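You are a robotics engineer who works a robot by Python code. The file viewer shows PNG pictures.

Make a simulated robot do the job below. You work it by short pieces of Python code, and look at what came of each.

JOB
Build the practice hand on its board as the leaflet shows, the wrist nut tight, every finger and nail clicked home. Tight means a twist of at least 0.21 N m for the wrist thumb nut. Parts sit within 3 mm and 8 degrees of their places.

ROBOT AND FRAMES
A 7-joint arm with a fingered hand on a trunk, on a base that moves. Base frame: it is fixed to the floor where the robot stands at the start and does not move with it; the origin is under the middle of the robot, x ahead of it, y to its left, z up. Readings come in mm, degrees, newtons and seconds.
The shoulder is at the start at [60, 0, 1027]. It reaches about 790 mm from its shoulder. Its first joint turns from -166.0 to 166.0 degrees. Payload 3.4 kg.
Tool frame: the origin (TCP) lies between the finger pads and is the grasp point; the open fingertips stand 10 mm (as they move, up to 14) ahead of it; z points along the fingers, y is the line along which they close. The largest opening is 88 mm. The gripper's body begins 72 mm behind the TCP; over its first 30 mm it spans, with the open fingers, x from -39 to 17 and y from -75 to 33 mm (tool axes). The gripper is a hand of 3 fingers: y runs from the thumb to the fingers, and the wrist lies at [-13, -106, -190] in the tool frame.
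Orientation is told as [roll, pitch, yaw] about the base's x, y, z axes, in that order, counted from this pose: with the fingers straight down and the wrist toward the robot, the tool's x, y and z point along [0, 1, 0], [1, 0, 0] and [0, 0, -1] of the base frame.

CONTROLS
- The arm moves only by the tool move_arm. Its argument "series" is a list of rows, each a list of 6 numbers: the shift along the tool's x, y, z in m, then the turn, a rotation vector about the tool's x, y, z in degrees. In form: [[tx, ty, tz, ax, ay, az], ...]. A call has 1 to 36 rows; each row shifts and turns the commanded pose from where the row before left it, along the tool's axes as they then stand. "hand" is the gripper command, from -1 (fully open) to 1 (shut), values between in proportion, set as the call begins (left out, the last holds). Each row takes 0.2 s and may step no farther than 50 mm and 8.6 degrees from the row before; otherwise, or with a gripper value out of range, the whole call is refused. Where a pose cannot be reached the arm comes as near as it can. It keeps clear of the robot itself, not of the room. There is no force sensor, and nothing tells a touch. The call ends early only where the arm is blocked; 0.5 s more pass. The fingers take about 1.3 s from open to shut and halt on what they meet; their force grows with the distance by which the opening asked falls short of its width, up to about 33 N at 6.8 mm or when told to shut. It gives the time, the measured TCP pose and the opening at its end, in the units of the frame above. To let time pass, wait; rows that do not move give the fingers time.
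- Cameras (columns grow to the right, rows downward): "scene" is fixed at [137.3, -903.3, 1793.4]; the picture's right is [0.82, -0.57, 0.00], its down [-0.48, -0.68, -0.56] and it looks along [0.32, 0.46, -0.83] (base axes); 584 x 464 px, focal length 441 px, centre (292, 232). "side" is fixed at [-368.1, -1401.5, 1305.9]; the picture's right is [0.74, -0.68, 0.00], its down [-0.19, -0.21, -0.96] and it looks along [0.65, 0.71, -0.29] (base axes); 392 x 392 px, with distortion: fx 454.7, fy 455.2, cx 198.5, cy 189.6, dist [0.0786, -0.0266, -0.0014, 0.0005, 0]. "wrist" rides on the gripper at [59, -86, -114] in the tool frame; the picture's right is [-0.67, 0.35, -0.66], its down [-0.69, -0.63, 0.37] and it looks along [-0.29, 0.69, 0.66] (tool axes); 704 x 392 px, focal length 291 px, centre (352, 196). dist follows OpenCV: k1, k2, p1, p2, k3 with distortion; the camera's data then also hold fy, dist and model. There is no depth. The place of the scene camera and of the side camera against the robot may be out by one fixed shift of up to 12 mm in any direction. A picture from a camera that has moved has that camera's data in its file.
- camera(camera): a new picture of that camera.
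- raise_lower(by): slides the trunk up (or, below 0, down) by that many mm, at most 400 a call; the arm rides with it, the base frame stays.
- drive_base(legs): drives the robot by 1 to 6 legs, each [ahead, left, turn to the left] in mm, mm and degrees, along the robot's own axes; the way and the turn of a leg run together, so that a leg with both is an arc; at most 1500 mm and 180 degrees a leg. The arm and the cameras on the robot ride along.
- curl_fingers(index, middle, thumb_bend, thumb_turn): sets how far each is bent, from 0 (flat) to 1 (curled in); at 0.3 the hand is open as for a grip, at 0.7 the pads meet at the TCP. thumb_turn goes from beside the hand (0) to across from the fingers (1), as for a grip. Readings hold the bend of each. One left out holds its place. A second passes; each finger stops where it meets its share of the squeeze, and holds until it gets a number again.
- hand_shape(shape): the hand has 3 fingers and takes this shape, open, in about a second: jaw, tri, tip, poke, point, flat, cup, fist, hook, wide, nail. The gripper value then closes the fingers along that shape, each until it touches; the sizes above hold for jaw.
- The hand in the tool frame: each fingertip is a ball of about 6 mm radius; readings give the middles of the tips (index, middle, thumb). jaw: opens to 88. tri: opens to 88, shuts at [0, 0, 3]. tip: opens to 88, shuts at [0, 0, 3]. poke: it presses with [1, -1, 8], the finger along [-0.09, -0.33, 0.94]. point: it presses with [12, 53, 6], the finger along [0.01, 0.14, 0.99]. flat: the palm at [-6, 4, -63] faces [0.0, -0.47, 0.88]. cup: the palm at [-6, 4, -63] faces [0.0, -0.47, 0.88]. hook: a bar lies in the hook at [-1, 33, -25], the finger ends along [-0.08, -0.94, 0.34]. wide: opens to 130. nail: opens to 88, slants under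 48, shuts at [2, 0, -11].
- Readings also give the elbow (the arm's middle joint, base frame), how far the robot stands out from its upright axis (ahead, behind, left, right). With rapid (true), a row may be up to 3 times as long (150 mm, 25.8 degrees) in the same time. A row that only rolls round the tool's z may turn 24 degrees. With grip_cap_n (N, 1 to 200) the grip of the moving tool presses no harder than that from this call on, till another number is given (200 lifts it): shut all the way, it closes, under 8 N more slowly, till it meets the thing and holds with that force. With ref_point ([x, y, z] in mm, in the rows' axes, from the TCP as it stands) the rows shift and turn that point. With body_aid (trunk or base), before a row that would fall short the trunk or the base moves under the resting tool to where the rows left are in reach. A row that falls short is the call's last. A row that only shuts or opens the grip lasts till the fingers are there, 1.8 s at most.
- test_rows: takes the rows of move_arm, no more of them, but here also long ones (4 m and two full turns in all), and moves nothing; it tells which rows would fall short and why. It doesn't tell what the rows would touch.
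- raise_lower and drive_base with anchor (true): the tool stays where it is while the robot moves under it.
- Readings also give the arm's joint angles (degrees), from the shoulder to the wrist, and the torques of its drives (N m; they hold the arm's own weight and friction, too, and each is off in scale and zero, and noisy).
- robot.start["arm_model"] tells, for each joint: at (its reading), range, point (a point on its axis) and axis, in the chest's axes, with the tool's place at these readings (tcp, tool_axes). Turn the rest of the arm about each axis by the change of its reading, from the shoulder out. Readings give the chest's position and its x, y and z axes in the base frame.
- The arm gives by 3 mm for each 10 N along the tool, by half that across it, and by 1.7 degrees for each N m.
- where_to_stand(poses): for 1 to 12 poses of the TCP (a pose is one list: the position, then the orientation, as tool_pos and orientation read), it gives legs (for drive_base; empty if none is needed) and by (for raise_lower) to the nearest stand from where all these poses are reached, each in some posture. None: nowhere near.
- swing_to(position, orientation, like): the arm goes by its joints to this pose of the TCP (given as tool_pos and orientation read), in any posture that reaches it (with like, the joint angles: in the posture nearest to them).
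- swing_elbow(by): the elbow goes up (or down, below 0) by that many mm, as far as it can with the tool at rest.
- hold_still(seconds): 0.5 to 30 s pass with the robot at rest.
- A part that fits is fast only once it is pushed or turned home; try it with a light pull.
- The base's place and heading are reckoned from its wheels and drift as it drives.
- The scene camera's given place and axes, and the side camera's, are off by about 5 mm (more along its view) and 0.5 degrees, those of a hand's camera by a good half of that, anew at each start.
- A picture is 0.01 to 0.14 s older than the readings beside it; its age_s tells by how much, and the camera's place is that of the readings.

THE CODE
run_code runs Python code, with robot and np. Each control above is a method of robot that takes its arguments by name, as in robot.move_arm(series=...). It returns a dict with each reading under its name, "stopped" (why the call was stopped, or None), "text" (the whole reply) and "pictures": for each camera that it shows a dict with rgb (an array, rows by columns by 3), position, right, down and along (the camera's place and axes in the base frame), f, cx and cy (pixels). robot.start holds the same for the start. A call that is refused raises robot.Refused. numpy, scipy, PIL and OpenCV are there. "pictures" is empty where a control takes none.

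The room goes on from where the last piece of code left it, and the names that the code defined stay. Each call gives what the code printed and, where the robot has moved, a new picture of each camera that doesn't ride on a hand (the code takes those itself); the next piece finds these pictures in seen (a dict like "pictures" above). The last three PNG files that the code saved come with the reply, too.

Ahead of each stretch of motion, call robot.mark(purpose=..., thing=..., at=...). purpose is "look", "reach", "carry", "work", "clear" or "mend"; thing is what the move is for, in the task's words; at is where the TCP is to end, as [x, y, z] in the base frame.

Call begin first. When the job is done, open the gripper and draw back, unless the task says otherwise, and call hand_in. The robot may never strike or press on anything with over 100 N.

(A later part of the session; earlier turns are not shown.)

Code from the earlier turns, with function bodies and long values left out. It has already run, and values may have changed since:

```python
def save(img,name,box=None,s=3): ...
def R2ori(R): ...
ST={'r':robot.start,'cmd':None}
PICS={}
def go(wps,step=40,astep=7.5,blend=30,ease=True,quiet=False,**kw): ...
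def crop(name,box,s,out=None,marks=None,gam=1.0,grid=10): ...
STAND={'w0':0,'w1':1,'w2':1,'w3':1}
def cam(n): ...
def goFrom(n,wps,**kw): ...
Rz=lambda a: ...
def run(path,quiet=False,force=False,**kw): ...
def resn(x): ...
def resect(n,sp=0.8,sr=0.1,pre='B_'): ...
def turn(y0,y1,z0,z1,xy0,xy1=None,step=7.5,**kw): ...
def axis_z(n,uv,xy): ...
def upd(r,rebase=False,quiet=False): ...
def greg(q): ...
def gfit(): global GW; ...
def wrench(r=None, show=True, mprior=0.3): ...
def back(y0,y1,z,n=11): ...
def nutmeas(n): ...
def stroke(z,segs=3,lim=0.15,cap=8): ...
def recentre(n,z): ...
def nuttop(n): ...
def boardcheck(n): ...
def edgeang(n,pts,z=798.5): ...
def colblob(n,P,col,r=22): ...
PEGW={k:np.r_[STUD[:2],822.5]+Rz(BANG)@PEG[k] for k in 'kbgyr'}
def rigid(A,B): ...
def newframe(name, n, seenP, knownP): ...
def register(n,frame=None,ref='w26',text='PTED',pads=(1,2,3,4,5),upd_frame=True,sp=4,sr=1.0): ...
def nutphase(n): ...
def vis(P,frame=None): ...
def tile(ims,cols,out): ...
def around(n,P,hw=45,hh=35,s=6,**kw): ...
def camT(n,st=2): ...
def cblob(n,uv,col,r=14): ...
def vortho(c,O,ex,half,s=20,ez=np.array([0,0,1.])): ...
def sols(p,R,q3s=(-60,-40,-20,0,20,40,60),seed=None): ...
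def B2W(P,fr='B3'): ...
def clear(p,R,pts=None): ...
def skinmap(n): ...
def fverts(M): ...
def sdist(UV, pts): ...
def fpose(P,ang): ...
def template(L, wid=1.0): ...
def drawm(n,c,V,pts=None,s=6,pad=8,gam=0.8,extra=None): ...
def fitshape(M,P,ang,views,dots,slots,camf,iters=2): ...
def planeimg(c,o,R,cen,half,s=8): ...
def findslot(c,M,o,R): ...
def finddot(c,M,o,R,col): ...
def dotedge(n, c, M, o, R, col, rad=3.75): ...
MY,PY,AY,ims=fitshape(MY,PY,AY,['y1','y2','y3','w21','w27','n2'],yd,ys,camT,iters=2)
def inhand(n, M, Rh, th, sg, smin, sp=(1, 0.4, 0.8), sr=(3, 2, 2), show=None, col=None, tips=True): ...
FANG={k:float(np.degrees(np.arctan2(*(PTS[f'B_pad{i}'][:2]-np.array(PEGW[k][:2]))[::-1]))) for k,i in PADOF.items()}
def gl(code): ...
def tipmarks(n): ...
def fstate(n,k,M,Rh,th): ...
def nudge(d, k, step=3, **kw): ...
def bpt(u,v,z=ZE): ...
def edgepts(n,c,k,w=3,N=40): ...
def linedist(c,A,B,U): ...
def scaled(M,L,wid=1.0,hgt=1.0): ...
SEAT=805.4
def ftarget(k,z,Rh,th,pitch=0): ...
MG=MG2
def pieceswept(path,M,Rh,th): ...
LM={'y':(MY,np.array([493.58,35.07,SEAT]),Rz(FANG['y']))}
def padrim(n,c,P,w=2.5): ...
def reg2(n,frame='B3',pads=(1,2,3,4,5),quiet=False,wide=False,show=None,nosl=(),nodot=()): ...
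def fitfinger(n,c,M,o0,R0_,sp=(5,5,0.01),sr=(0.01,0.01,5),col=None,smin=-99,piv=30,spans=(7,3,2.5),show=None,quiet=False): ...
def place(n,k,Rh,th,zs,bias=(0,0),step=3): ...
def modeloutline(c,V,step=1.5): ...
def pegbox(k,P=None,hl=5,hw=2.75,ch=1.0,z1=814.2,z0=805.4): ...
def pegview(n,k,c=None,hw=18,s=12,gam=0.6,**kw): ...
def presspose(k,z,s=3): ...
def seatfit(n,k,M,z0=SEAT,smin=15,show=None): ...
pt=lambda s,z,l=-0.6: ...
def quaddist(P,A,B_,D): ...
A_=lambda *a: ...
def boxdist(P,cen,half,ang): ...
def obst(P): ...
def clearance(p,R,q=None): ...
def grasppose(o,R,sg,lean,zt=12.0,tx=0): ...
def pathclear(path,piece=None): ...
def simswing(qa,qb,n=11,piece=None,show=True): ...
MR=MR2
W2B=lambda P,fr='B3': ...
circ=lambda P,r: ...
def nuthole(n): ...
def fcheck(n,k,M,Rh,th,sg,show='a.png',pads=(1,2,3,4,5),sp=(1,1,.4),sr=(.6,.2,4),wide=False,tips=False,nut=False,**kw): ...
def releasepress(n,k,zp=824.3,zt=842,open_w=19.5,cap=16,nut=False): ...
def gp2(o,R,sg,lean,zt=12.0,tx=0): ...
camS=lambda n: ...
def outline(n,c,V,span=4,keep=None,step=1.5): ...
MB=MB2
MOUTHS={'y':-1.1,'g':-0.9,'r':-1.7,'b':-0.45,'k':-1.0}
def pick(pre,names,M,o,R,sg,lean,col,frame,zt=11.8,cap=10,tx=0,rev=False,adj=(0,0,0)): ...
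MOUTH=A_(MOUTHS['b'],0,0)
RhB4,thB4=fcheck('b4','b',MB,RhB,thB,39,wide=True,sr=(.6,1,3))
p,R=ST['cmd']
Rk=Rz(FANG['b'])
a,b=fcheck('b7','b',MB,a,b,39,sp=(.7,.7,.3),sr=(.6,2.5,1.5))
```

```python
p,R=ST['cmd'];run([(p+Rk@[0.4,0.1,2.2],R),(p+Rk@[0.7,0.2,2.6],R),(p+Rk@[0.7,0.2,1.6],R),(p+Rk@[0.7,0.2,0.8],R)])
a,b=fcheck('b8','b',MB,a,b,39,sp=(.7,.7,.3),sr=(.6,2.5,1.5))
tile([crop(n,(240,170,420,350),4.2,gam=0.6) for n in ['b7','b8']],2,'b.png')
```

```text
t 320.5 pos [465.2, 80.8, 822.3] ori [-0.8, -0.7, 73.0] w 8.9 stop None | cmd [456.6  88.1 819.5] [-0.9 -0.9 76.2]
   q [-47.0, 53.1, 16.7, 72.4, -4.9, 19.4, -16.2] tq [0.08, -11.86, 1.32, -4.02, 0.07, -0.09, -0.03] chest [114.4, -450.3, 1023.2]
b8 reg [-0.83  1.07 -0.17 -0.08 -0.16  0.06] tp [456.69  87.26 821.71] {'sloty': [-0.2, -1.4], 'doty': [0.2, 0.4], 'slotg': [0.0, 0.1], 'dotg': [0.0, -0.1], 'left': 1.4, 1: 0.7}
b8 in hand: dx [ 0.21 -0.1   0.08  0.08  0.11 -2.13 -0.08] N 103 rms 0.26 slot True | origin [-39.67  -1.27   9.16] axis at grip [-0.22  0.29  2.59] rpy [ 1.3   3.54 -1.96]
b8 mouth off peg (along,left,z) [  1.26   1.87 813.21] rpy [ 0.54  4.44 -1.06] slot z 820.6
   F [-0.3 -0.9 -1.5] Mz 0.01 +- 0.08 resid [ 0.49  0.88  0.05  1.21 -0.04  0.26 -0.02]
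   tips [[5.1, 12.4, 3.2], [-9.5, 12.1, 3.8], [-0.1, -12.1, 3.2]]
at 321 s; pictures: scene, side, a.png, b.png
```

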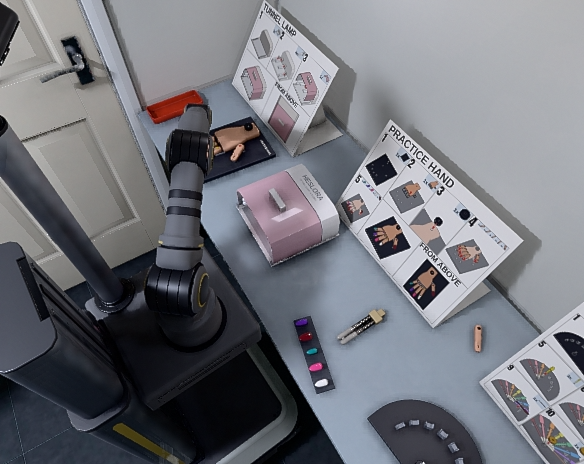

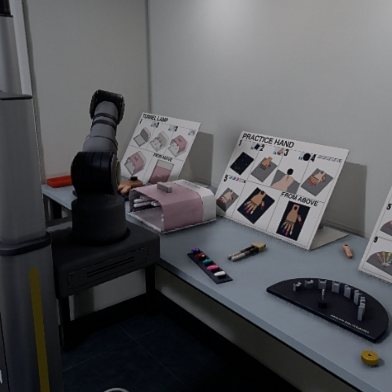

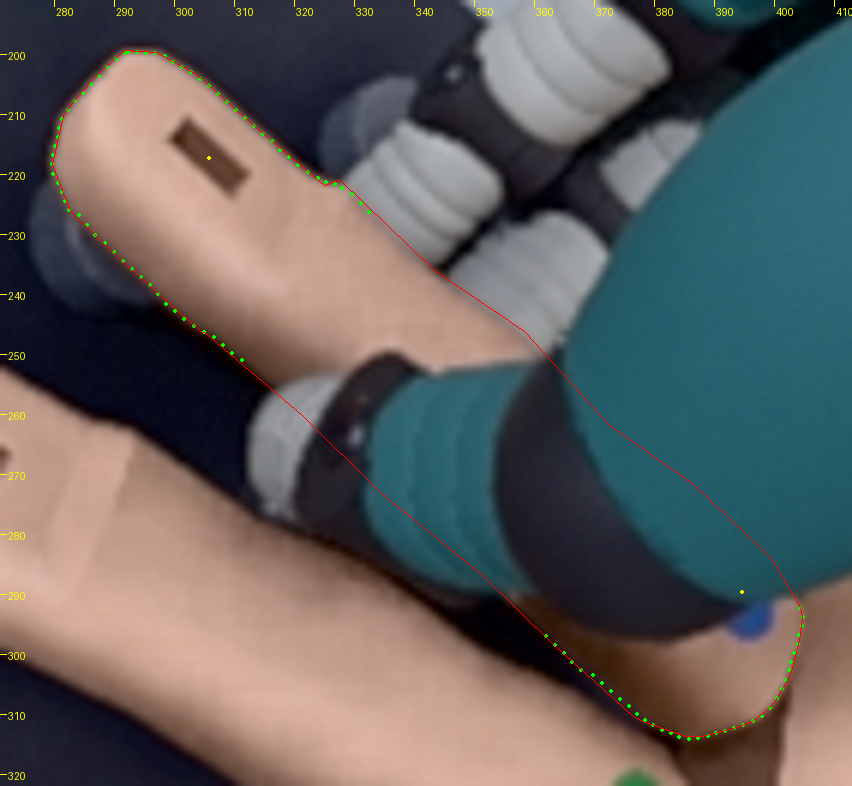

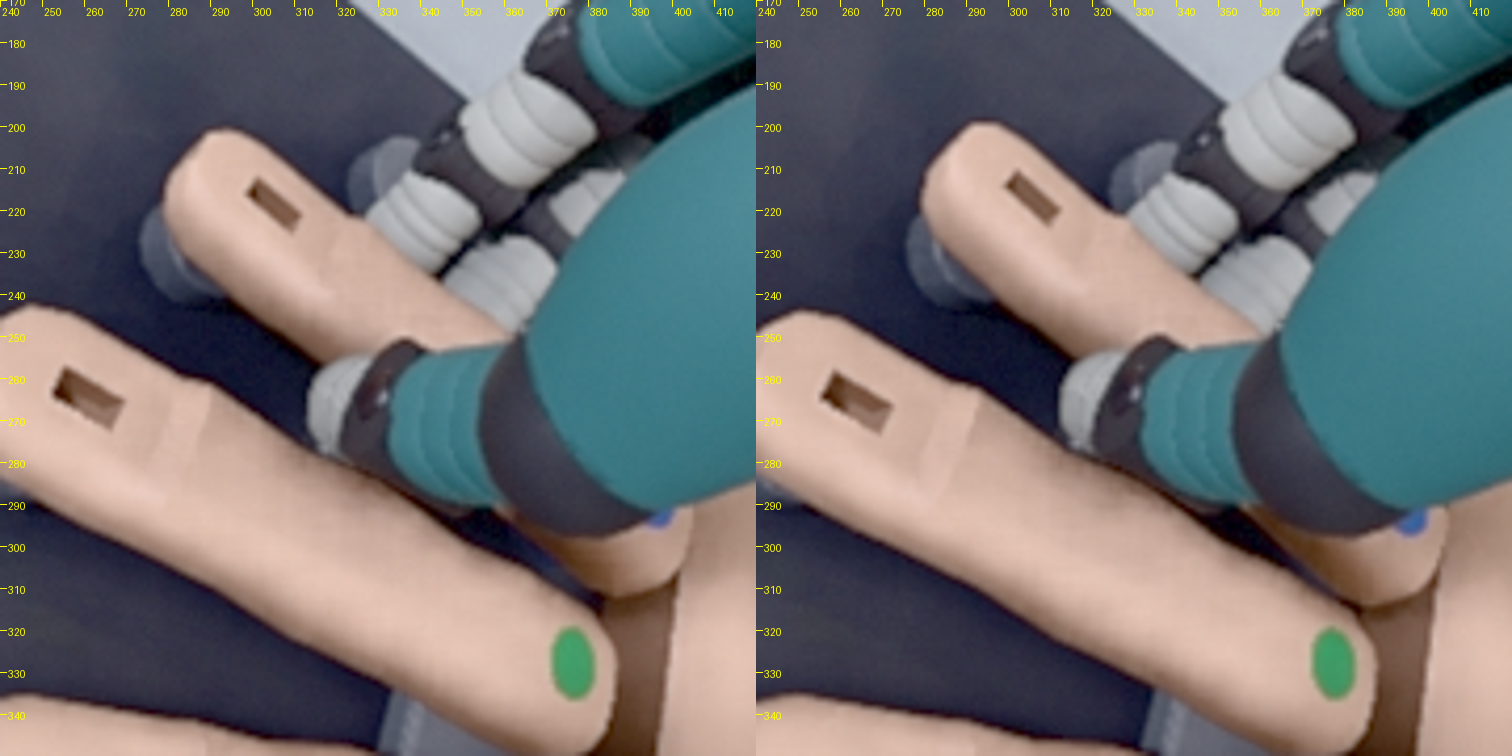

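```python
import inspect
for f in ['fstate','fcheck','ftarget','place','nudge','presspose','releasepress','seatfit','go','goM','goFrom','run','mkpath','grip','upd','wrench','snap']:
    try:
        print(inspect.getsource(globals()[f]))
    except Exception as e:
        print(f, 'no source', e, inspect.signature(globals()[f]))
```

```text
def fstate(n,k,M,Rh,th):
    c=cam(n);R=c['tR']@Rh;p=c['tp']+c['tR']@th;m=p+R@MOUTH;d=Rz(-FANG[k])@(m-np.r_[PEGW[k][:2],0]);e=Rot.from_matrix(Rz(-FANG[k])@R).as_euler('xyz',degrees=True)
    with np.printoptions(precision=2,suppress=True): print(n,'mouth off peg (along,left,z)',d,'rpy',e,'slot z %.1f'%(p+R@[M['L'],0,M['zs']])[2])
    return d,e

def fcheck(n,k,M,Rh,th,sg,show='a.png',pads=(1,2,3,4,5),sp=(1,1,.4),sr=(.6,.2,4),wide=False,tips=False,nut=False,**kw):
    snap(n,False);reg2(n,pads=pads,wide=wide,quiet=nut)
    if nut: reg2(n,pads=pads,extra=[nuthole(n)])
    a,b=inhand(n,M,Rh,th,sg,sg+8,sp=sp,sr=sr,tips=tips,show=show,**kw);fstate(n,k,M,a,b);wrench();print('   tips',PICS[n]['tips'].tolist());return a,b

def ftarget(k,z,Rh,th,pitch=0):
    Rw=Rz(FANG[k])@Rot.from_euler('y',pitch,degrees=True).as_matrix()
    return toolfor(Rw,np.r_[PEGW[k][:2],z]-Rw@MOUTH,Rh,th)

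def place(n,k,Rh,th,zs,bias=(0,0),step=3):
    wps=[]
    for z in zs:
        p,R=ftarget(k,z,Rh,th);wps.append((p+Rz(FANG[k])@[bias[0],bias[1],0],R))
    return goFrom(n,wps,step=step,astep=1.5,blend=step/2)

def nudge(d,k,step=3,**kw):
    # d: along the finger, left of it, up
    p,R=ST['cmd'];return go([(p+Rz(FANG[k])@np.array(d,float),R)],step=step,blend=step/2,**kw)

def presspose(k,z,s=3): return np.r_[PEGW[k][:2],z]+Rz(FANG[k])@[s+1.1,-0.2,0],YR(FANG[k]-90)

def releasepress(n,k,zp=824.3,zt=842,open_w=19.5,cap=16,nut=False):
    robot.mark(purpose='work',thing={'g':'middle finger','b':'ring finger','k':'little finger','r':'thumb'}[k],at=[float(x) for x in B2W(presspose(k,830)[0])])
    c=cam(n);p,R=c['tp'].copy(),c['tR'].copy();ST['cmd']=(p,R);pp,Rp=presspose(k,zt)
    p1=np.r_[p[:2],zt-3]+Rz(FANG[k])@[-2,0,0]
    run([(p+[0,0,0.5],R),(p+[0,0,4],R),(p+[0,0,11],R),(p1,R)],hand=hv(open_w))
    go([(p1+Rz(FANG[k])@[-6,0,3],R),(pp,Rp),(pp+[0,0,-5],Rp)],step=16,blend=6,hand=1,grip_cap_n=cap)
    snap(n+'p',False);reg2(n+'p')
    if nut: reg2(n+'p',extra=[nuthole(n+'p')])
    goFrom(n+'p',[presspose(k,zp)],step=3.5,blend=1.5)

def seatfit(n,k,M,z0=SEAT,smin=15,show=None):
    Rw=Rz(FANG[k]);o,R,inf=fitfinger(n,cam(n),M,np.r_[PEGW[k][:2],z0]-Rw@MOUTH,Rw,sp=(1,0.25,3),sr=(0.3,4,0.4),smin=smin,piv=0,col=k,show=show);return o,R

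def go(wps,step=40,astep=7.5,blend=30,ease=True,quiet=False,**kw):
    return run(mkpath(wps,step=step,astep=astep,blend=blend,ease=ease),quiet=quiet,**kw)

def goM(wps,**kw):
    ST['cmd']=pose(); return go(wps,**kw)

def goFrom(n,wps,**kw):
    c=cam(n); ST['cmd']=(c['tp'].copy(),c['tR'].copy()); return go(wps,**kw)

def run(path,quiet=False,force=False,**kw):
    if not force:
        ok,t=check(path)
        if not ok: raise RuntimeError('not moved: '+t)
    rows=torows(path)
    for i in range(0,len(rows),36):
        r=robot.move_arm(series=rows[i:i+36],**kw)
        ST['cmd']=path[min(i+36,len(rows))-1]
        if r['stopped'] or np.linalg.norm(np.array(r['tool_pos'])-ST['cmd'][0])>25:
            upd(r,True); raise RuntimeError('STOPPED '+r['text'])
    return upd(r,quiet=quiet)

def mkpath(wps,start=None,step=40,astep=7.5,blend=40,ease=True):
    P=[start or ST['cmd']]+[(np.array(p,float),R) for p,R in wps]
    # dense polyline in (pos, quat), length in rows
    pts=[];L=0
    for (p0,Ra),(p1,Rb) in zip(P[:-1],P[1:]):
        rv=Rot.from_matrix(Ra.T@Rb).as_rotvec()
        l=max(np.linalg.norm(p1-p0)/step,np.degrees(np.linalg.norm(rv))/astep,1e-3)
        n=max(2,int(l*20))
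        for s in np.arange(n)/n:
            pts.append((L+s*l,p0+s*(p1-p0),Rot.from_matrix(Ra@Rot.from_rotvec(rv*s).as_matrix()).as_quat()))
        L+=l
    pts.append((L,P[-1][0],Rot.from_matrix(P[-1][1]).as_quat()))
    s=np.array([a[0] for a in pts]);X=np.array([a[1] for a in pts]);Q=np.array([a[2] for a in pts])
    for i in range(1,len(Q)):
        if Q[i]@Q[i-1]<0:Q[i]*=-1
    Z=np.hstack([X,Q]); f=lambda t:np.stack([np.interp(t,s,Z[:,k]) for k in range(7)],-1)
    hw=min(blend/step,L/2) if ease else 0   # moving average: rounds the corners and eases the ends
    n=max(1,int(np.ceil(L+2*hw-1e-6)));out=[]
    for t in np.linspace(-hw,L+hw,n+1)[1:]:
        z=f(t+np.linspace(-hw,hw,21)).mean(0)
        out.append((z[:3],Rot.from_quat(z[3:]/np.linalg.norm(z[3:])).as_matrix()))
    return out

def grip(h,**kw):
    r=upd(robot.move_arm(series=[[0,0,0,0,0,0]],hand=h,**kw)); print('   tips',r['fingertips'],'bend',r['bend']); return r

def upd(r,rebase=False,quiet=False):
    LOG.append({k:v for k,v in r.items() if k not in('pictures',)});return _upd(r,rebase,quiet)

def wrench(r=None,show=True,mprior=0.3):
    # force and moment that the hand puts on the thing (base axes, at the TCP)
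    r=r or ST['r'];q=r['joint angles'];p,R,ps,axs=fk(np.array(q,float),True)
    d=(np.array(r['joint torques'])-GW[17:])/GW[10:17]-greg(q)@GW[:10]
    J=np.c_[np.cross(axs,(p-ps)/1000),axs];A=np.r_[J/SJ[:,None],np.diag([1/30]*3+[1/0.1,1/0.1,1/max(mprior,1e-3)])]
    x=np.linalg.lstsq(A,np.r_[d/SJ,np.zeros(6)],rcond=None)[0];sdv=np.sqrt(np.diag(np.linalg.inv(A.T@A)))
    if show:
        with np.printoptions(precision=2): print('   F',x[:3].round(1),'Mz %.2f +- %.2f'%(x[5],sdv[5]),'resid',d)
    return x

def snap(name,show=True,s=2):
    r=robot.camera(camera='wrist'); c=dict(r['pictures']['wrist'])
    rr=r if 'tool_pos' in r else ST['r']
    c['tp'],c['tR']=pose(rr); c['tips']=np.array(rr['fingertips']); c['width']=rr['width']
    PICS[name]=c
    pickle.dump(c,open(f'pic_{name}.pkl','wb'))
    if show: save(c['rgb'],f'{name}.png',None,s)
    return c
at 321 s; pictures: none, as the robot has not moved
```

```python
print(MB, SEAT, PEGW, FANG, MOUTHS)
print(a,b)
fstate('b8','b',MB,a,b)
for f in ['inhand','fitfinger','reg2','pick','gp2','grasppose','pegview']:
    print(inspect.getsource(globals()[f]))
save(PICS['b8']['rgb'],'a.png',None,2)
```

```text
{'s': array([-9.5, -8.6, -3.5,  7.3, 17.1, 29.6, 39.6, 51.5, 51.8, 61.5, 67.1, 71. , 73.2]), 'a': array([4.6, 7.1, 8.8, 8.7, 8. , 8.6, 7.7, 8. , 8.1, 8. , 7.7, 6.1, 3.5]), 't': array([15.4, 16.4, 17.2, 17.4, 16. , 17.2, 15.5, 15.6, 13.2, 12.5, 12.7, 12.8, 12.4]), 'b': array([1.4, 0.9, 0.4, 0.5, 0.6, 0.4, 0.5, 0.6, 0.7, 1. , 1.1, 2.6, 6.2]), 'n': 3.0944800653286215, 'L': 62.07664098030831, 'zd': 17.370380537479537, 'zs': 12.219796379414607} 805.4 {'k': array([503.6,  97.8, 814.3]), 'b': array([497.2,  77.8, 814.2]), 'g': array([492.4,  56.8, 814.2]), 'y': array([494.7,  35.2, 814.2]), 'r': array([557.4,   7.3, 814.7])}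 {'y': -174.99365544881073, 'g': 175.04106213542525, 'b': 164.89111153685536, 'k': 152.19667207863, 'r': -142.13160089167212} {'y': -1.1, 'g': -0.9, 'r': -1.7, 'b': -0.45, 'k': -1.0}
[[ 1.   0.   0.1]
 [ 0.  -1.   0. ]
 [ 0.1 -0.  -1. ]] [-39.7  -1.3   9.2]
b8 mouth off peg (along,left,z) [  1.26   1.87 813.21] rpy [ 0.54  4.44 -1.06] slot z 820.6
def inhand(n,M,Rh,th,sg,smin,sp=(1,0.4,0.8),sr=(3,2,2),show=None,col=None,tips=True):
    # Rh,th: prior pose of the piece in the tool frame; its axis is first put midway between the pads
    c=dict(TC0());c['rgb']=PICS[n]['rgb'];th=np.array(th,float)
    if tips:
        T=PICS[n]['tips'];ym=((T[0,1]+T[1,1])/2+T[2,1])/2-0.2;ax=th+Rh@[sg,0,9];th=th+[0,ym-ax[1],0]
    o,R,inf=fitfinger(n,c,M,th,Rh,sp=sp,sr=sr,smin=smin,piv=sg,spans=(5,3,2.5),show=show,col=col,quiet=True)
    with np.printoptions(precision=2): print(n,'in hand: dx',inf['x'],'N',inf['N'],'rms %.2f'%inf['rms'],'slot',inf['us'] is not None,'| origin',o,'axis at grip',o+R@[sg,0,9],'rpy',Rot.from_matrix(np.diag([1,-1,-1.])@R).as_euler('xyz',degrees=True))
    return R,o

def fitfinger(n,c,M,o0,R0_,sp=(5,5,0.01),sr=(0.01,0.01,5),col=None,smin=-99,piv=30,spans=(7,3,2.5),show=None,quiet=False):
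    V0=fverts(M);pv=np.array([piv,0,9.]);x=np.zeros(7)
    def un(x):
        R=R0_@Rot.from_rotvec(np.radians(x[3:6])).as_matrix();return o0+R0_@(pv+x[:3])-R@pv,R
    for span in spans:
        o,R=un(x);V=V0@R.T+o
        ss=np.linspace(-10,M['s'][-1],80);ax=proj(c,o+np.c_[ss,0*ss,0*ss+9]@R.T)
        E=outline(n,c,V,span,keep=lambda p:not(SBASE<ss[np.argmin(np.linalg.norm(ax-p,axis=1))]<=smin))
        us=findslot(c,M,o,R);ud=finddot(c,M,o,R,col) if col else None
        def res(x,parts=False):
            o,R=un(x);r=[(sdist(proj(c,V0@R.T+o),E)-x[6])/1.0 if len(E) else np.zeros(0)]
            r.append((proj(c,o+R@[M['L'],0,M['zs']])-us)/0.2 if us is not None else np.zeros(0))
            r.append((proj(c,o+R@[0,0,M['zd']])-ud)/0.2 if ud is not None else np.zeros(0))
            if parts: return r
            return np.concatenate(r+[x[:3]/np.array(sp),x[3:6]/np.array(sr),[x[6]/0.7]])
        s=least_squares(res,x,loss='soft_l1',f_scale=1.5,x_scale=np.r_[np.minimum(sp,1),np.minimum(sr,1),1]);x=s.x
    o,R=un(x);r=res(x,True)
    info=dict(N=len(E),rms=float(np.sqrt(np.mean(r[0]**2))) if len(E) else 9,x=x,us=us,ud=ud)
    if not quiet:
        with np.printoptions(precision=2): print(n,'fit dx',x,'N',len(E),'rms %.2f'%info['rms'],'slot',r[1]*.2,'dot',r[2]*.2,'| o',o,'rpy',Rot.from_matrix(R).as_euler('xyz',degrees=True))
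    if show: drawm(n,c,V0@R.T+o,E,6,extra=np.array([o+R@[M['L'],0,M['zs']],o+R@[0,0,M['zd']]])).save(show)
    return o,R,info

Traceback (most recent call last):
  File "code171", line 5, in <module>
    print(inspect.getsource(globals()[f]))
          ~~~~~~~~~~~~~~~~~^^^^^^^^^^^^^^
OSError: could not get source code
at 321 s; pictures: none, as the robot has not moved
```

```python
save(PICS['b8']['rgb'],'a.png',None,2)
```

```text
at 321 s; pictures: a.png
```

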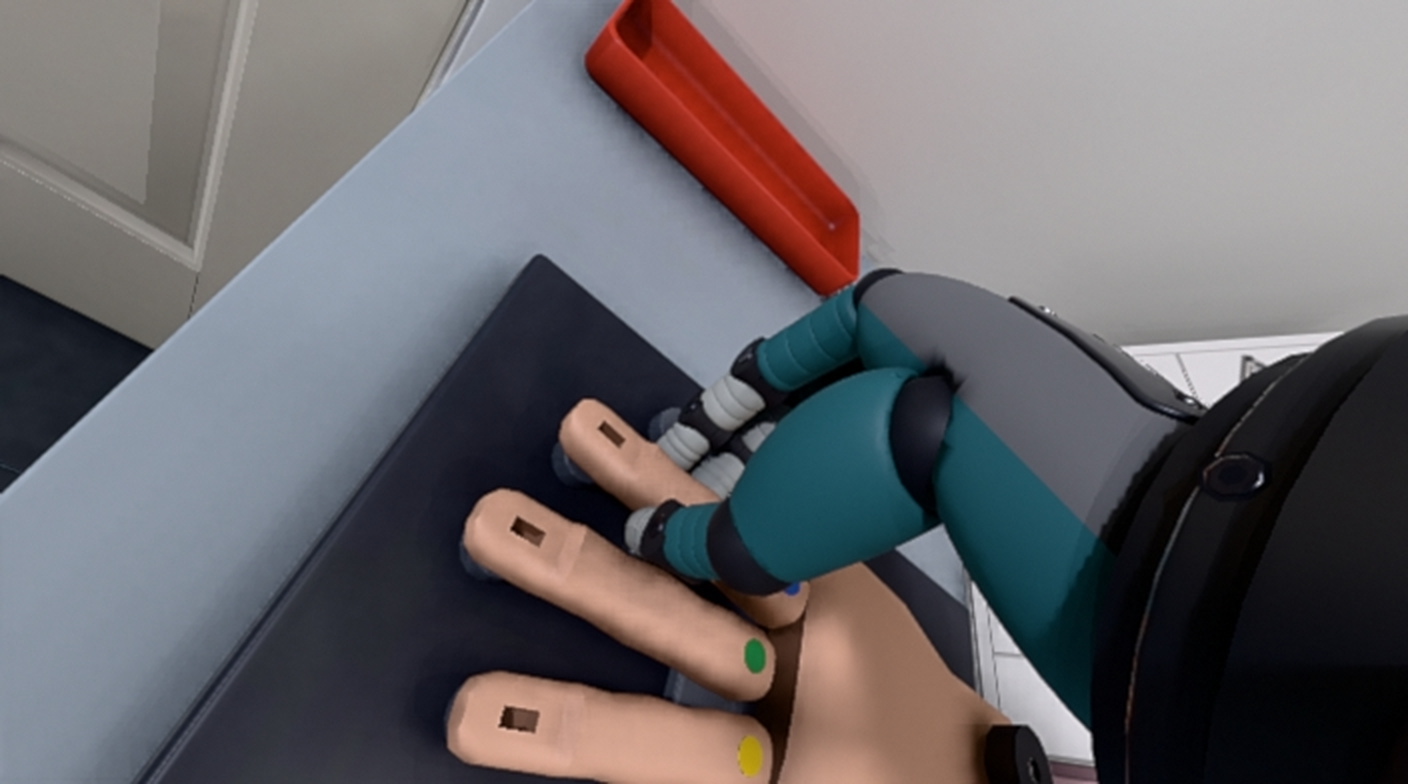

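```python
robot.mark(purpose='mend',thing='ring finger',at=[float(x) for x in B2W(ftarget('b',815,a,b)[0])])
c=cam('b8');p0,R0c=c['tp'].copy(),c['tR'].copy()
p1,R1=ftarget('b',814.8,a,b,pitch=1.5)
print(p0,p1,R2ori(R0c),R2ori(R1))
p1=p1+Rz(FANG['b'])@[0.2,0,0]
goFrom('b8',[(np.r_[p0[:2],p1[2]],R0c),(p1,R1)],step=2.5,astep=1.5,blend=1.2)
a,b=fcheck('b9','b',MB,a,b,39,sr=(.6,2,4))
```

```text
[456.7  87.3 821.7] [458.6  87.8 825.4] [-0.9 -0.7 75.9] [ 2.  -1.4 76.9]
t 321.9 pos [466.0, 80.9, 824.2] ori [2.1, -1.5, 74.3] w 8.5 stop None | cmd [458.4  87.8 825.4] [ 2.  -1.4 76.9]
   q [-42.6, 54.5, 21.8, 71.2, -3.5, 20.7, -20.4] tq [-0.06, -12.16, 2.04, -5.11, 0.15, -0.3, -0.04] chest [114.5, -450.4, 1023.2]
b9 reg [ 0.29 -0.03 -0.65 -0.08 -0.17 -0.1 ] tp [458.42  88.15 824.38] {'sloty': [-0.1, -1.3], 'slotg': [-0.1, -0.0], 'dotg': [0.4, 0.2], 'left': 1.4, 1: 0.4, 2: 1.4}
b9 in hand: dx [ 0.5   0.22  0.07  0.11 -1.45 -3.02 -0.12] N 100 rms 0.34 slot True | origin [-38.86  -3.56  10.07] axis at grip [0.28 0.08 2.55] rpy [ 1.26  2.15 -5.02]
b9 mouth off peg (along,left,z) [  1.07   1.94 812.9 ] rpy [-0.07  0.07 -2.94] slot z 825.0
   F [ 0.2  0.1 -0.5] Mz 0.06 +- 0.08 resid [ 0.35  0.56  0.31  0.05  0.01  0.03 -0.04]
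   tips [[5.1, 12.4, 3.2], [-7.8, 11.0, 4.0], [-0.1, -12.1, 3.2]]
at 322 s; pictures: scene, side, a.png
```

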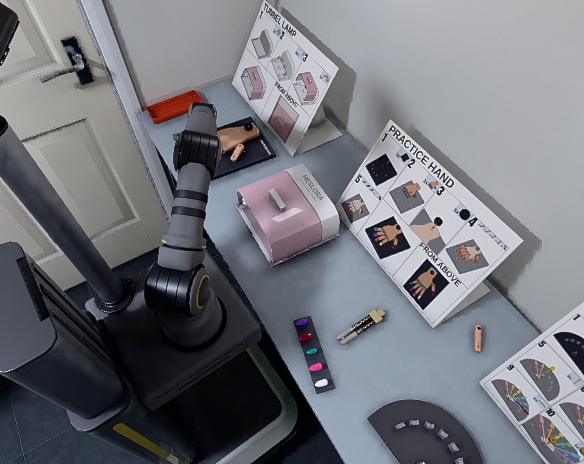

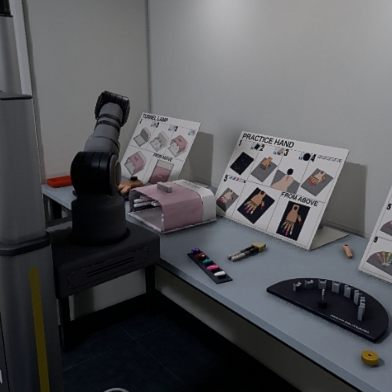

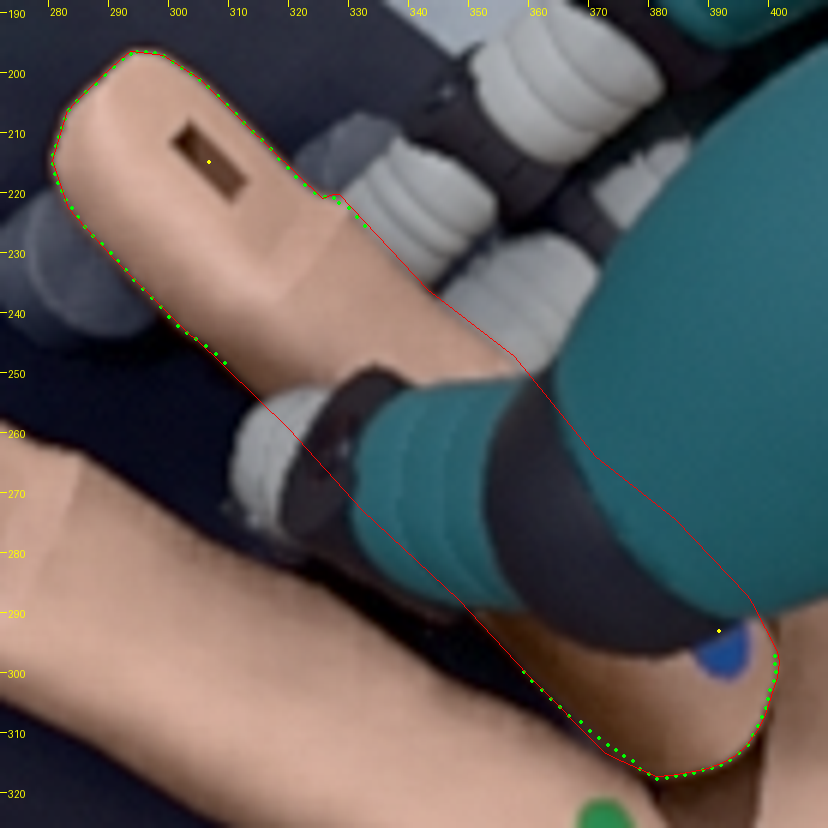

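```python
print([k for k in PICS if k.startswith('b')], {k:STAND.get(k) for k in PICS if k.startswith('b')})
Rh0=np.diag([1,-1,-1.]);th0=A_(-39.3,-1.5,11.5)
for n in ['b3','b4','b5','b6','b7','b8','b9']:
    if n not in PICS: continue
    aa,bb=inhand(n,MB,Rh0,th0,39,47,sp=(1,1,1),sr=(.6,4,4),tips=True)
    if str(STAND.get(n,'')).startswith('B'):
        fstate(n,'b',MB,aa,bb); print('      tp',cam(n)['tp'],R2ori(cam(n)['tR']),PICS[n]['tips'].tolist())
tile([crop(n,(340,260,420,340),5,gam=0.6) for n in ['b4','b5','b6','b7','b8','b9']],3).save('a.png') if True else None
```

```text
['b0', 'b1', 'b2', 'b3', 'b4', 'b5', 'b6', 'b7', 'b8', 'b9'] {'b0': 3, 'b1': 3, 'b2': 3, 'b3': 'B3', 'b4': 'B3', 'b5': 'B3', 'b6': 'B3', 'b7': 'B3', 'b8': 'B3', 'b9': 'B3'}
b3 in hand: dx [ 1.14 -0.91 -0.01 -0.09  0.08 -4.39 -0.73] N 101 rms 0.50 slot True | origin [-38.05  -2.96  11.46] axis at grip [0.84 0.01 2.51] rpy [-0.1   0.08 -4.39]
b3 mouth off peg (along,left,z) [-293.49  783.93  780.37] rpy [ 0.03 -0.01 -5.9 ] slot z 792.6
      tp [ 540.1 -741.7  791.9] [ 0.1  0.1 73.4] [[5.0, 11.9, 4.0], [-9.4, 11.5, 3.9], [0.1, -13.1, 2.6]]
b4 in hand: dx [ 0.21 -0.62  0.8   0.54 -1.84 -0.67 -0.06] N 97 rms 0.34 slot True | origin [-38.78  -1.16  11.94] axis at grip [-0.09 -0.61  1.7 ] rpy [ 0.55 -1.84 -0.68]
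b4 mouth off peg (along,left,z) [  1.72  -6.39 821.71] rpy [-0.12 -1.63  3.23] slot z 835.7
      tp [458.8  93.  833.5] [-0.2 -0.7 78.8] [[5.1, 11.1, 2.8], [-9.4, 10.6, 4.2], [-1.5, -12.9, 3.2]]
b5 in hand: dx [ 0.41 -0.49  0.65  0.31 -1.6  -1.16 -0.2 ] N 100 rms 0.29 slot True | origin [-38.61  -1.57  11.93] axis at grip [ 0.11 -0.73  1.85] rpy [ 0.33 -1.6  -1.17]
b5 mouth off peg (along,left,z) [  0.56   0.54 818.19] rpy [-0.45 -0.81 -0.05] slot z 831.3
      tp [458.8  88.3 829.6] [-0.8 -0.8 76. ] [[5.1, 11.1, 2.8], [-9.4, 10.6, 4.2], [-1.5, -12.9, 3.2]]
b6 in hand: dx [ 0.42 -0.62  0.58  0.16  1.25 -0.53 -0.23] N 101 rms 0.23 slot True | origin [-39.06  -0.99  10.07] axis at grip [ 0.12 -0.61  1.92] rpy [ 0.15  1.25 -0.53]
b6 mouth off peg (along,left,z) [ -0.55  -0.22 812.55] rpy [-0.61  2.12  0.55] slot z 822.5
      tp [459.5  88.3 822. ] [-0.9 -0.8 76. ] [[5.1, 11.1, 2.8], [-9.4, 10.6, 4.2], [-1.5, -12.9, 3.2]]
b7 in hand: dx [ 0.03  0.08  0.33  0.16  2.99  0.4  -0.2 ] N 100 rms 0.26 slot True | origin [-39.69   0.07   9.13] axis at grip [-0.27 -0.18  2.17] rpy [0.17 2.98 0.4 ]
b7 mouth off peg (along,left,z) [ -0.25  -0.51 812.26] rpy [-0.57  3.87  1.38] slot z 820.2
      tp [458.4  87.8 820.7] [-0.9 -0.8 75.9] [[5.1, 11.1, 2.8], [-9.5, 12.1, 3.8], [-1.7, -11.4, 3.0]]
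b8 in hand: dx [ 0.28  0.    0.44  0.19  3.14 -1.74 -0.21] N 103 rms 0.26 slot True | origin [-39.43  -1.34   8.91] axis at grip [-0.02 -0.13  2.06] rpy [ 0.15  3.15 -1.74]
b8 mouth off peg (along,left,z) [  1.5    1.95 813.46] rpy [-0.61  4.05 -0.83] slot z 821.2
      tp [456.7  87.3 821.7] [-0.9 -0.7 75.9] [[5.1, 12.4, 3.2], [-9.5, 12.1, 3.8], [-0.1, -12.1, 3.2]]
b9 in hand: dx [ 0.84  0.06  0.64  0.23  1.57 -4.66 -0.27] N 100 rms 0.33 slot True | origin [-38.56  -3.67   9.79] axis at grip [ 0.54 -0.46  1.86] rpy [ 0.16  1.57 -4.65]
b9 mouth off peg (along,left,z) [  1.35   2.06 813.19] rpy [-1.18 -0.5  -2.56] slot z 825.9
      tp [458.4  88.2 824.4] [ 2.  -1.5 77. ] [[5.1, 12.4, 3.2], [-7.8, 11.0, 4.0], [-0.1, -12.1, 3.2]]
Traceback (most recent call last):
  File "code174", line 8, in <module>
    tile([crop(n,(340,260,420,340),5,gam=0.6) for n in ['b4','b5','b6','b7','b8','b9']],3).save('a.png') if True else None
    ~~~~^^^^^^^^^^^^^^^^^^^^^^^^^^^^^^^^^^^^^^^^^^^^^^^^^^^^^^^^^^^^^^^^^^^^^^^^^^^^^^^^^^
TypeError: tile() missing 1 required positional argument: 'out'
at 322 s; pictures: none, as the robot has not moved
```

```python
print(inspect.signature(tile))
print({k:STAND.get(k) for k in PICS if k[0] in 'gyr'})
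print(LM)
MO=MOUTH.copy()
for k,M,sg in (('g',MG,None),('y',MY,None)):
    MOUTH=A_(MOUTHS[k],0,0)
    for n in [n for n in PICS if n[0]==k and str(STAND.get(n,'')).startswith('B')]:
        c=cam(n)
        if PICS[n]['width']>13 or PICS[n]['width']<5: continue
        # guess the grip place from the peg distance
        s=np.linalg.norm(c['tp'][:2]-PEGW[k][:2])+MOUTHS[k]
        if s>60: continue
        try:
            import io,contextlib
            with contextlib.redirect_stdout(io.StringIO()):
                aa,bb=inhand(n,M,Rh0,A_(-s,-1,11.5),s,s+8,sp=(3,1,1),sr=(.6,4,4),tips=True)
                aa,bb=inhand(n,M,aa,bb,s,s+8,sp=(1,1,1),sr=(.6,4,4),tips=True)
            print(bb.round(1),end=' ');fstate(n,k,M,aa,bb)
        except Exception as e: print(n,e)
MOUTH=MO
```

```text
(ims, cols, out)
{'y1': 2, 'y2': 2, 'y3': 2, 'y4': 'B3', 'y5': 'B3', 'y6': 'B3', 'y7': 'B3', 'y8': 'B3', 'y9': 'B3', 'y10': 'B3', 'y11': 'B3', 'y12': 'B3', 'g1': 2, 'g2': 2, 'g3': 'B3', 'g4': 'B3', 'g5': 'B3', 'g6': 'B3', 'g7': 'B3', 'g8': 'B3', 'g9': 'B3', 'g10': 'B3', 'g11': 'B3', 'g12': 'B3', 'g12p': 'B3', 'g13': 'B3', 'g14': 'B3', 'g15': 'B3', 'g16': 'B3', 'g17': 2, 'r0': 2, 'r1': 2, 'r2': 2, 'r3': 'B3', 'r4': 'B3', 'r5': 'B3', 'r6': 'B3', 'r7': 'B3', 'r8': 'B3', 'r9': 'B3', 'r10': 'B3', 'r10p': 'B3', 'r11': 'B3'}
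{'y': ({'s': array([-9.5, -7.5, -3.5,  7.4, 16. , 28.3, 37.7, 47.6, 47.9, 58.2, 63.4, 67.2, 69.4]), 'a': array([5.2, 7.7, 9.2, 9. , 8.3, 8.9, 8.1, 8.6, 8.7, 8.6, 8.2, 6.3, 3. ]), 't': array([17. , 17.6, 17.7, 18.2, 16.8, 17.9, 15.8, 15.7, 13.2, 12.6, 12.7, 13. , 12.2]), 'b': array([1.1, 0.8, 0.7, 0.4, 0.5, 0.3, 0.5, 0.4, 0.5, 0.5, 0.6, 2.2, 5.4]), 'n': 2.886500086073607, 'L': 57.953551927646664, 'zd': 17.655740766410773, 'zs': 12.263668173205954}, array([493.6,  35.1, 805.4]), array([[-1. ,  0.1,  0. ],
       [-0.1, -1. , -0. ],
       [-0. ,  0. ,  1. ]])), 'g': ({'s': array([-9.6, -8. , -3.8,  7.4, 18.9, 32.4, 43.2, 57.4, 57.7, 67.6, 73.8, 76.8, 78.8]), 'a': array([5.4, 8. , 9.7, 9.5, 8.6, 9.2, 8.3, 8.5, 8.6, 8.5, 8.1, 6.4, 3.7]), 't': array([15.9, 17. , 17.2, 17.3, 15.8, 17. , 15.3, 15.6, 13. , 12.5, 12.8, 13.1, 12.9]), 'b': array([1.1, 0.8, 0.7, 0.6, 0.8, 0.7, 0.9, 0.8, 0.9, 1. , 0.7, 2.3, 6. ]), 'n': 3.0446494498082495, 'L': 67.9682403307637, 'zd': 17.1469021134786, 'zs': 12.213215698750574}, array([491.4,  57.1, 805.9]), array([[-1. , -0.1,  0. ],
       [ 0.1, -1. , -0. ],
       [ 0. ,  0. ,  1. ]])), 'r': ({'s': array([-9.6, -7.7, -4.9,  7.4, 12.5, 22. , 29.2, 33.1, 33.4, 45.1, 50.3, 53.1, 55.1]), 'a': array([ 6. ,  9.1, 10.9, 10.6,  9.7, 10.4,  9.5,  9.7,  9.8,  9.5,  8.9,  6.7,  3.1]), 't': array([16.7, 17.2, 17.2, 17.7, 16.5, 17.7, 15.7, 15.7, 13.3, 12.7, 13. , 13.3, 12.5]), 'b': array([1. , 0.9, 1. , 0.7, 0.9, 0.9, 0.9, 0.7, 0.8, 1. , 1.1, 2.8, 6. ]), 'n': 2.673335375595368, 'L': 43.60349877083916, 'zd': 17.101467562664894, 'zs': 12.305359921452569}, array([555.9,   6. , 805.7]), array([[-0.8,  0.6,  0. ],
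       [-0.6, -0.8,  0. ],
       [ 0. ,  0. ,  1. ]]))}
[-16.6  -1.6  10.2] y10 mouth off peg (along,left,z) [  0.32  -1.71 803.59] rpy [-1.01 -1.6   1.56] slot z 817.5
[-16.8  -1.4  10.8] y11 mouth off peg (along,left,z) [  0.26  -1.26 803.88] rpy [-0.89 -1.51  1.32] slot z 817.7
at 322 s; pictures: none, as the robot has not moved
```

```python
for k,M in (('g',MG),('y',MY),('r',MR)):
    MOUTH=A_(MOUTHS[k],0,0)
    for n in [n for n in PICS if n[0]==k and str(STAND.get(n,'')).startswith('B')]:
        c=cam(n);T=PICS[n]['tips'];gap=(T[0,1]+T[1,1])/2-T[2,1]
        s=np.linalg.norm(c['tp'][:2]-PEGW[k][:2])+MOUTHS[k]
        if s>60 or gap<20 or gap>28: print(n,'skip',round(s),round(gap,1));continue
        try:
            with contextlib.redirect_stdout(io.StringIO()):
                aa,bb=inhand(n,M,Rh0,A_(-s,-1,11.5),s,s+8,sp=(3,1,1),sr=(.6,4,4),tips=True)
                aa,bb=inhand(n,M,aa,bb,s,s+8,sp=(1,1,1),sr=(.6,4,4),tips=True)
            print(bb.round(1),c['tp'],end=' ');fstate(n,k,M,aa,bb)
        except Exception as e: print(n,e)
MOUTH=MO
```

```text
g3 skip 172 25.0
[-38.7   0.2  12.4] [452.8  58.9 830.7] g4 mouth off peg (along,left,z) [ -0.     0.92 818.54] rpy [ 0.07 -1.52  0.22] slot z 832.6
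[-39.    0.3  11.9] [451.4  57.6 825. ] g5 mouth off peg (along,left,z) [  0.99   1.7  813.38] rpy [-0.14 -0.72  1.07] slot z 826.5
[-39.5   0.1   9.8] [451.3  57.8 822.8] g6 mouth off peg (along,left,z) [  0.61   1.75 813.44] rpy [-0.17  2.42  0.62] slot z 822.7
[-39.6  -0.9   8.9] [451.3  59.4 821.5] g7 mouth off peg (along,left,z) [  0.61   1.2  813.01] rpy [-0.35  3.59 -0.57] slot z 820.9
[-39.7  -1.    6.9] [451.3  59.1 819.9] g8 mouth off peg (along,left,z) [  0.57   1.62 813.43] rpy [-0.39  5.31 -0.89] slot z 819.2
[-39.6  -0.1  10.2] [451.4  58.3 828. ] g9 mouth off peg (along,left,z) [  1.96   0.16 813.42] rpy [ 0.2  -4.83  2.76] slot z 831.4
[-39.3  -0.   11.2] [453.7  60.7 827.8] g10 mouth off peg (along,left,z) [ -0.44  -0.86 813.81] rpy [ 0.29 -3.99  0.68] slot z 830.8
[-39.7  -0.5  10.1] [452.4  60.2 823.6] g11 mouth off peg (along,left,z) [  0.08   0.14 811.77] rpy [-0.38 -0.87  0.01] slot z 825.0
[-40.3  -0.4   8.4] [451.6  60.6 820.2] g12 mouth off peg (along,left,z) [  0.17  -0.27 810.08] rpy [-0.65  1.53  0.15] slot z 820.4
g12p skip 4 3.2
g13 skip 4 -1.0
g14 skip 5 -1.4
g15 skip 64 35.2
g16 skip 67 27.2
y4 skip 246 25.6
[-16.4  -1.7  11.1] [478.9  34.3 834.4] y5 mouth off peg (along,left,z) [ -0.94   1.07 822.16] rpy [ 0.09 -1.67 -2.35] slot z 836.1
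[-16.7  -1.8  10.9] [477.5  36.1 826.1] y6 mouth off peg (along,left,z) [  0.24  -1.39 813.76] rpy [-0.25 -2.76  0.46] slot z 828.9
[-16.9  -1.7  10.9] [477.4  35.4 823.6] y7 mouth off peg (along,left,z) [  0.21  -0.89 811.19] rpy [-0.42 -2.67  1.29] slot z 826.2
[-16.5  -1.5  11.3] [477.8  36.2 819.5] y8 mouth off peg (along,left,z) [  0.23  -1.84 806.66] rpy [-0.35 -3.35  0.84] slot z 822.3
[-17.   -2.1  10.3] [477.1  36.2 815.6] y9 mouth off peg (along,left,z) [  0.21  -1.41 803.93] rpy [-0.91 -1.27  1.31] slot z 817.5
[-16.6  -1.6  10.2] [477.4  36.1 815.2] y10 mouth off peg (along,left,z) [  0.32  -1.71 803.59] rpy [-1.01 -1.6   1.56] slot z 817.5
[-16.8  -1.4  10.8] [477.4  35.4 816.1] y11 mouth off peg (along,left,z) [  0.26  -1.26 803.88] rpy [-0.89 -1.51  1.32] slot z 817.7
y12 skip 16 33.3
r3 skip 317 27.6
r4 skip 25 28.2
r5 skip 25 28.2
r6 skip 24 28.2
r7 skip 23 28.2
r8 skip 25 28.2
r9 skip 26 28.2
[-28.   -2.1   5.8] [534.6  -7.5 822.9] r10 mouth off peg (along,left,z) [ -0.64   1.07 811.56] rpy [ 4.5   2.29 -0.69] slot z 822.0
r10p skip 2 8.4
r11 skip 3 3.6
at 322 s; pictures: none, as the robot has not moved
```

```python
aF,bF=inhand('b5',MB,Rh0,th0,39,47,sp=(1,1,1),sr=(.6,4,4),tips=True)
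Rt=cam('b5')['tR'].copy()
robot.mark(purpose='mend',thing='ring finger',at=[float(x) for x in B2W(A_(459.4,89.1,827))])
c=cam('b9')
goFrom('b9',[(A_(458.8,88.4,827),Rt),(A_(459.4,89.1,827.2),Rt)],step=2.5,astep=1.5,blend=1.2)
a,b=fcheck('b10','b',MB,aF,bF,39,sr=(.6,2,4))
```

```text
b5 in hand: dx [ 0.41 -0.49  0.65  0.31 -1.6  -1.16 -0.2 ] N 100 rms 0.29 slot True | origin [-38.61  -1.57  11.93] axis at grip [ 0.11 -0.73  1.85] rpy [ 0.33 -1.6  -1.17]
t 323.0 pos [467.2, 82.2, 826.2] ori [-0.3, -0.6, 73.2] w 8.4 stop None | cmd [459.4  89.1 827.2] [-0.8 -0.8 76. ]
   q [-46.3, 53.4, 17.5, 70.9, -4.8, 21.0, -16.9] tq [0.11, -13.25, 1.74, -5.13, 0.08, -0.31, -0.05] chest [114.4, -450.3, 1023.2]
b10 reg [ 0.24 -0.32 -0.91 -0.07 -0.17  0.21] tp [459.15  89.04 825.81] {'sloty': [-0.1, -1.4], 'slotg': [-0.1, -0.0], 'dotg': [0.4, 0.2], 'left': 1.1, 1: 0.6, 2: 1.1}
b10 in hand: dx [ 0.41 -0.25  0.08  0.3   0.36 -1.4  -0.33] N 100 rms 0.30 slot True | origin [-38.24  -2.32  11.59] axis at grip [ 0.52 -0.48  1.76] rpy [ 0.66 -1.23 -2.56]
b10 mouth off peg (along,left,z) [  0.81   0.37 814.47] rpy [ 0.04 -0.84 -1.28] slot z 827.6
   F [-0.2 -1.   1. ] Mz 0.06 +- 0.08 resid [ 0.52 -0.49  0.41  0.14 -0.03  0.04 -0.04]
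   tips [[5.1, 12.4, 3.2], [-9.1, 12.3, 3.9], [-0.1, -12.1, 3.2]]
at 323 s; pictures: scene, side, a.png
```

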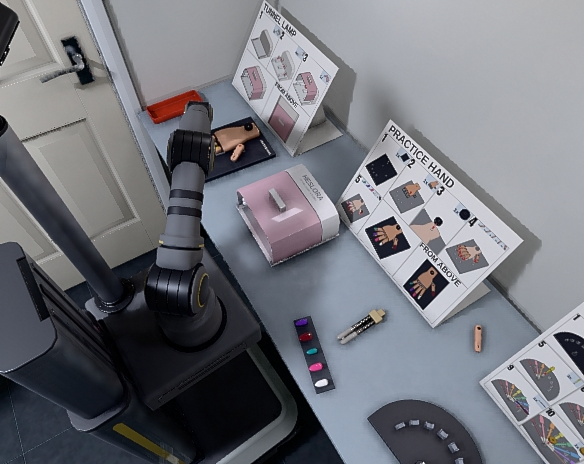

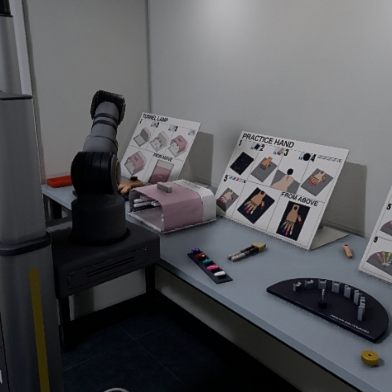

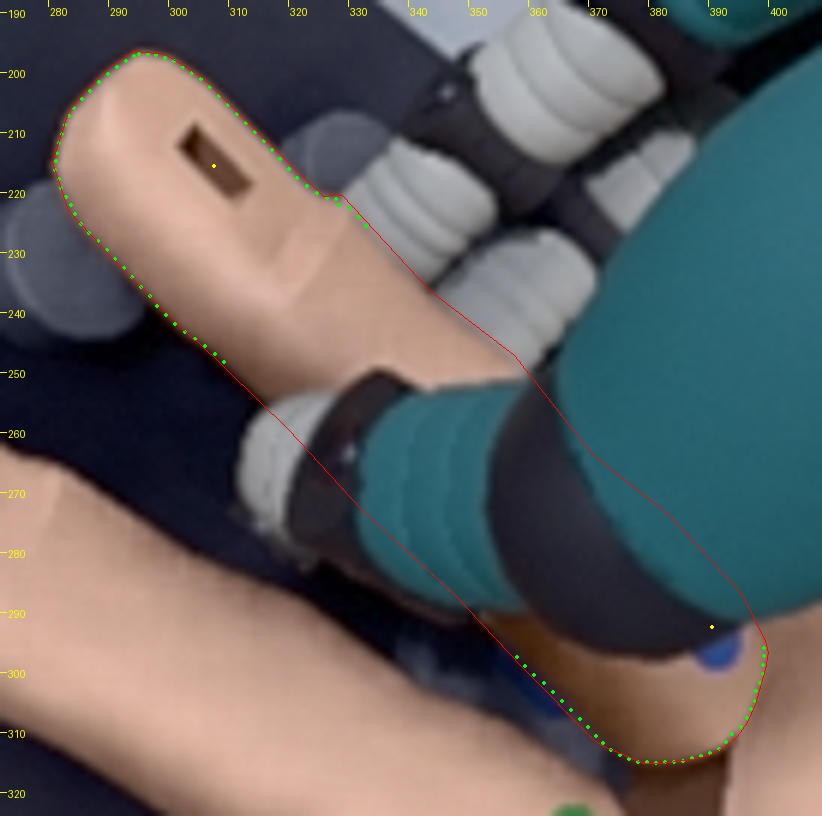

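```python
robot.mark(purpose='carry',thing='ring finger',at=[float(x) for x in B2W(A_(460,89.7,821.5))])
p,R=ST['cmd'];p1=p+Rz(FANG['b'])@[-0.55,-0.8,0]
go([(p1,R),(p1+[0,0,-4.6],R)],step=1.6,blend=0.6)
a,b=fcheck('b11','b',MB,a,b,39,sr=(.6,2,4))
```

```text
t 324.3 pos [467.7, 82.8, 822.2] ori [-0.3, -0.6, 73.2] w 8.4 stop None | cmd [460.1  89.7 822.6] [-0.8 -0.8 76. ]
   q [-46.4, 54.2, 17.4, 70.4, -4.9, 20.8, -16.9] tq [0.34, -12.38, 1.56, -5.54, 0.06, -0.32, -0.06] chest [114.4, -450.2, 1023.2]
b11 reg [ 0.12  0.47 -0.6  -0.06 -0.16 -0.06] tp [459.95  89.73 821.52] {'sloty': [-0.1, -1.1], 'slotg': [-0.1, 0.2], 'dotg': [0.5, 0.3], 'left': 1.1, 1: 0.6}
b11 in hand: dx [-0.04  0.03  0.1   0.25  0.84  0.61 -0.28] N 101 rms 0.29 slot True | origin [-38.43  -1.96  10.92] axis at grip [ 0.48 -0.5   1.65] rpy [ 0.9  -0.39 -1.94]
b11 mouth off peg (along,left,z) [  0.04  -0.83 810.9 ] rpy [ 0.29  0.05 -0.7 ] slot z 823.1
   F [ 0.6 -0.3 -0. ] Mz 0.07 +- 0.08 resid [ 0.75  0.46  0.23 -0.28 -0.05  0.03 -0.05]
   tips [[5.1, 12.4, 3.2], [-9.1, 12.3, 3.9], [-0.1, -12.1, 3.2]]
at 324 s; pictures: scene, side, a.png
```

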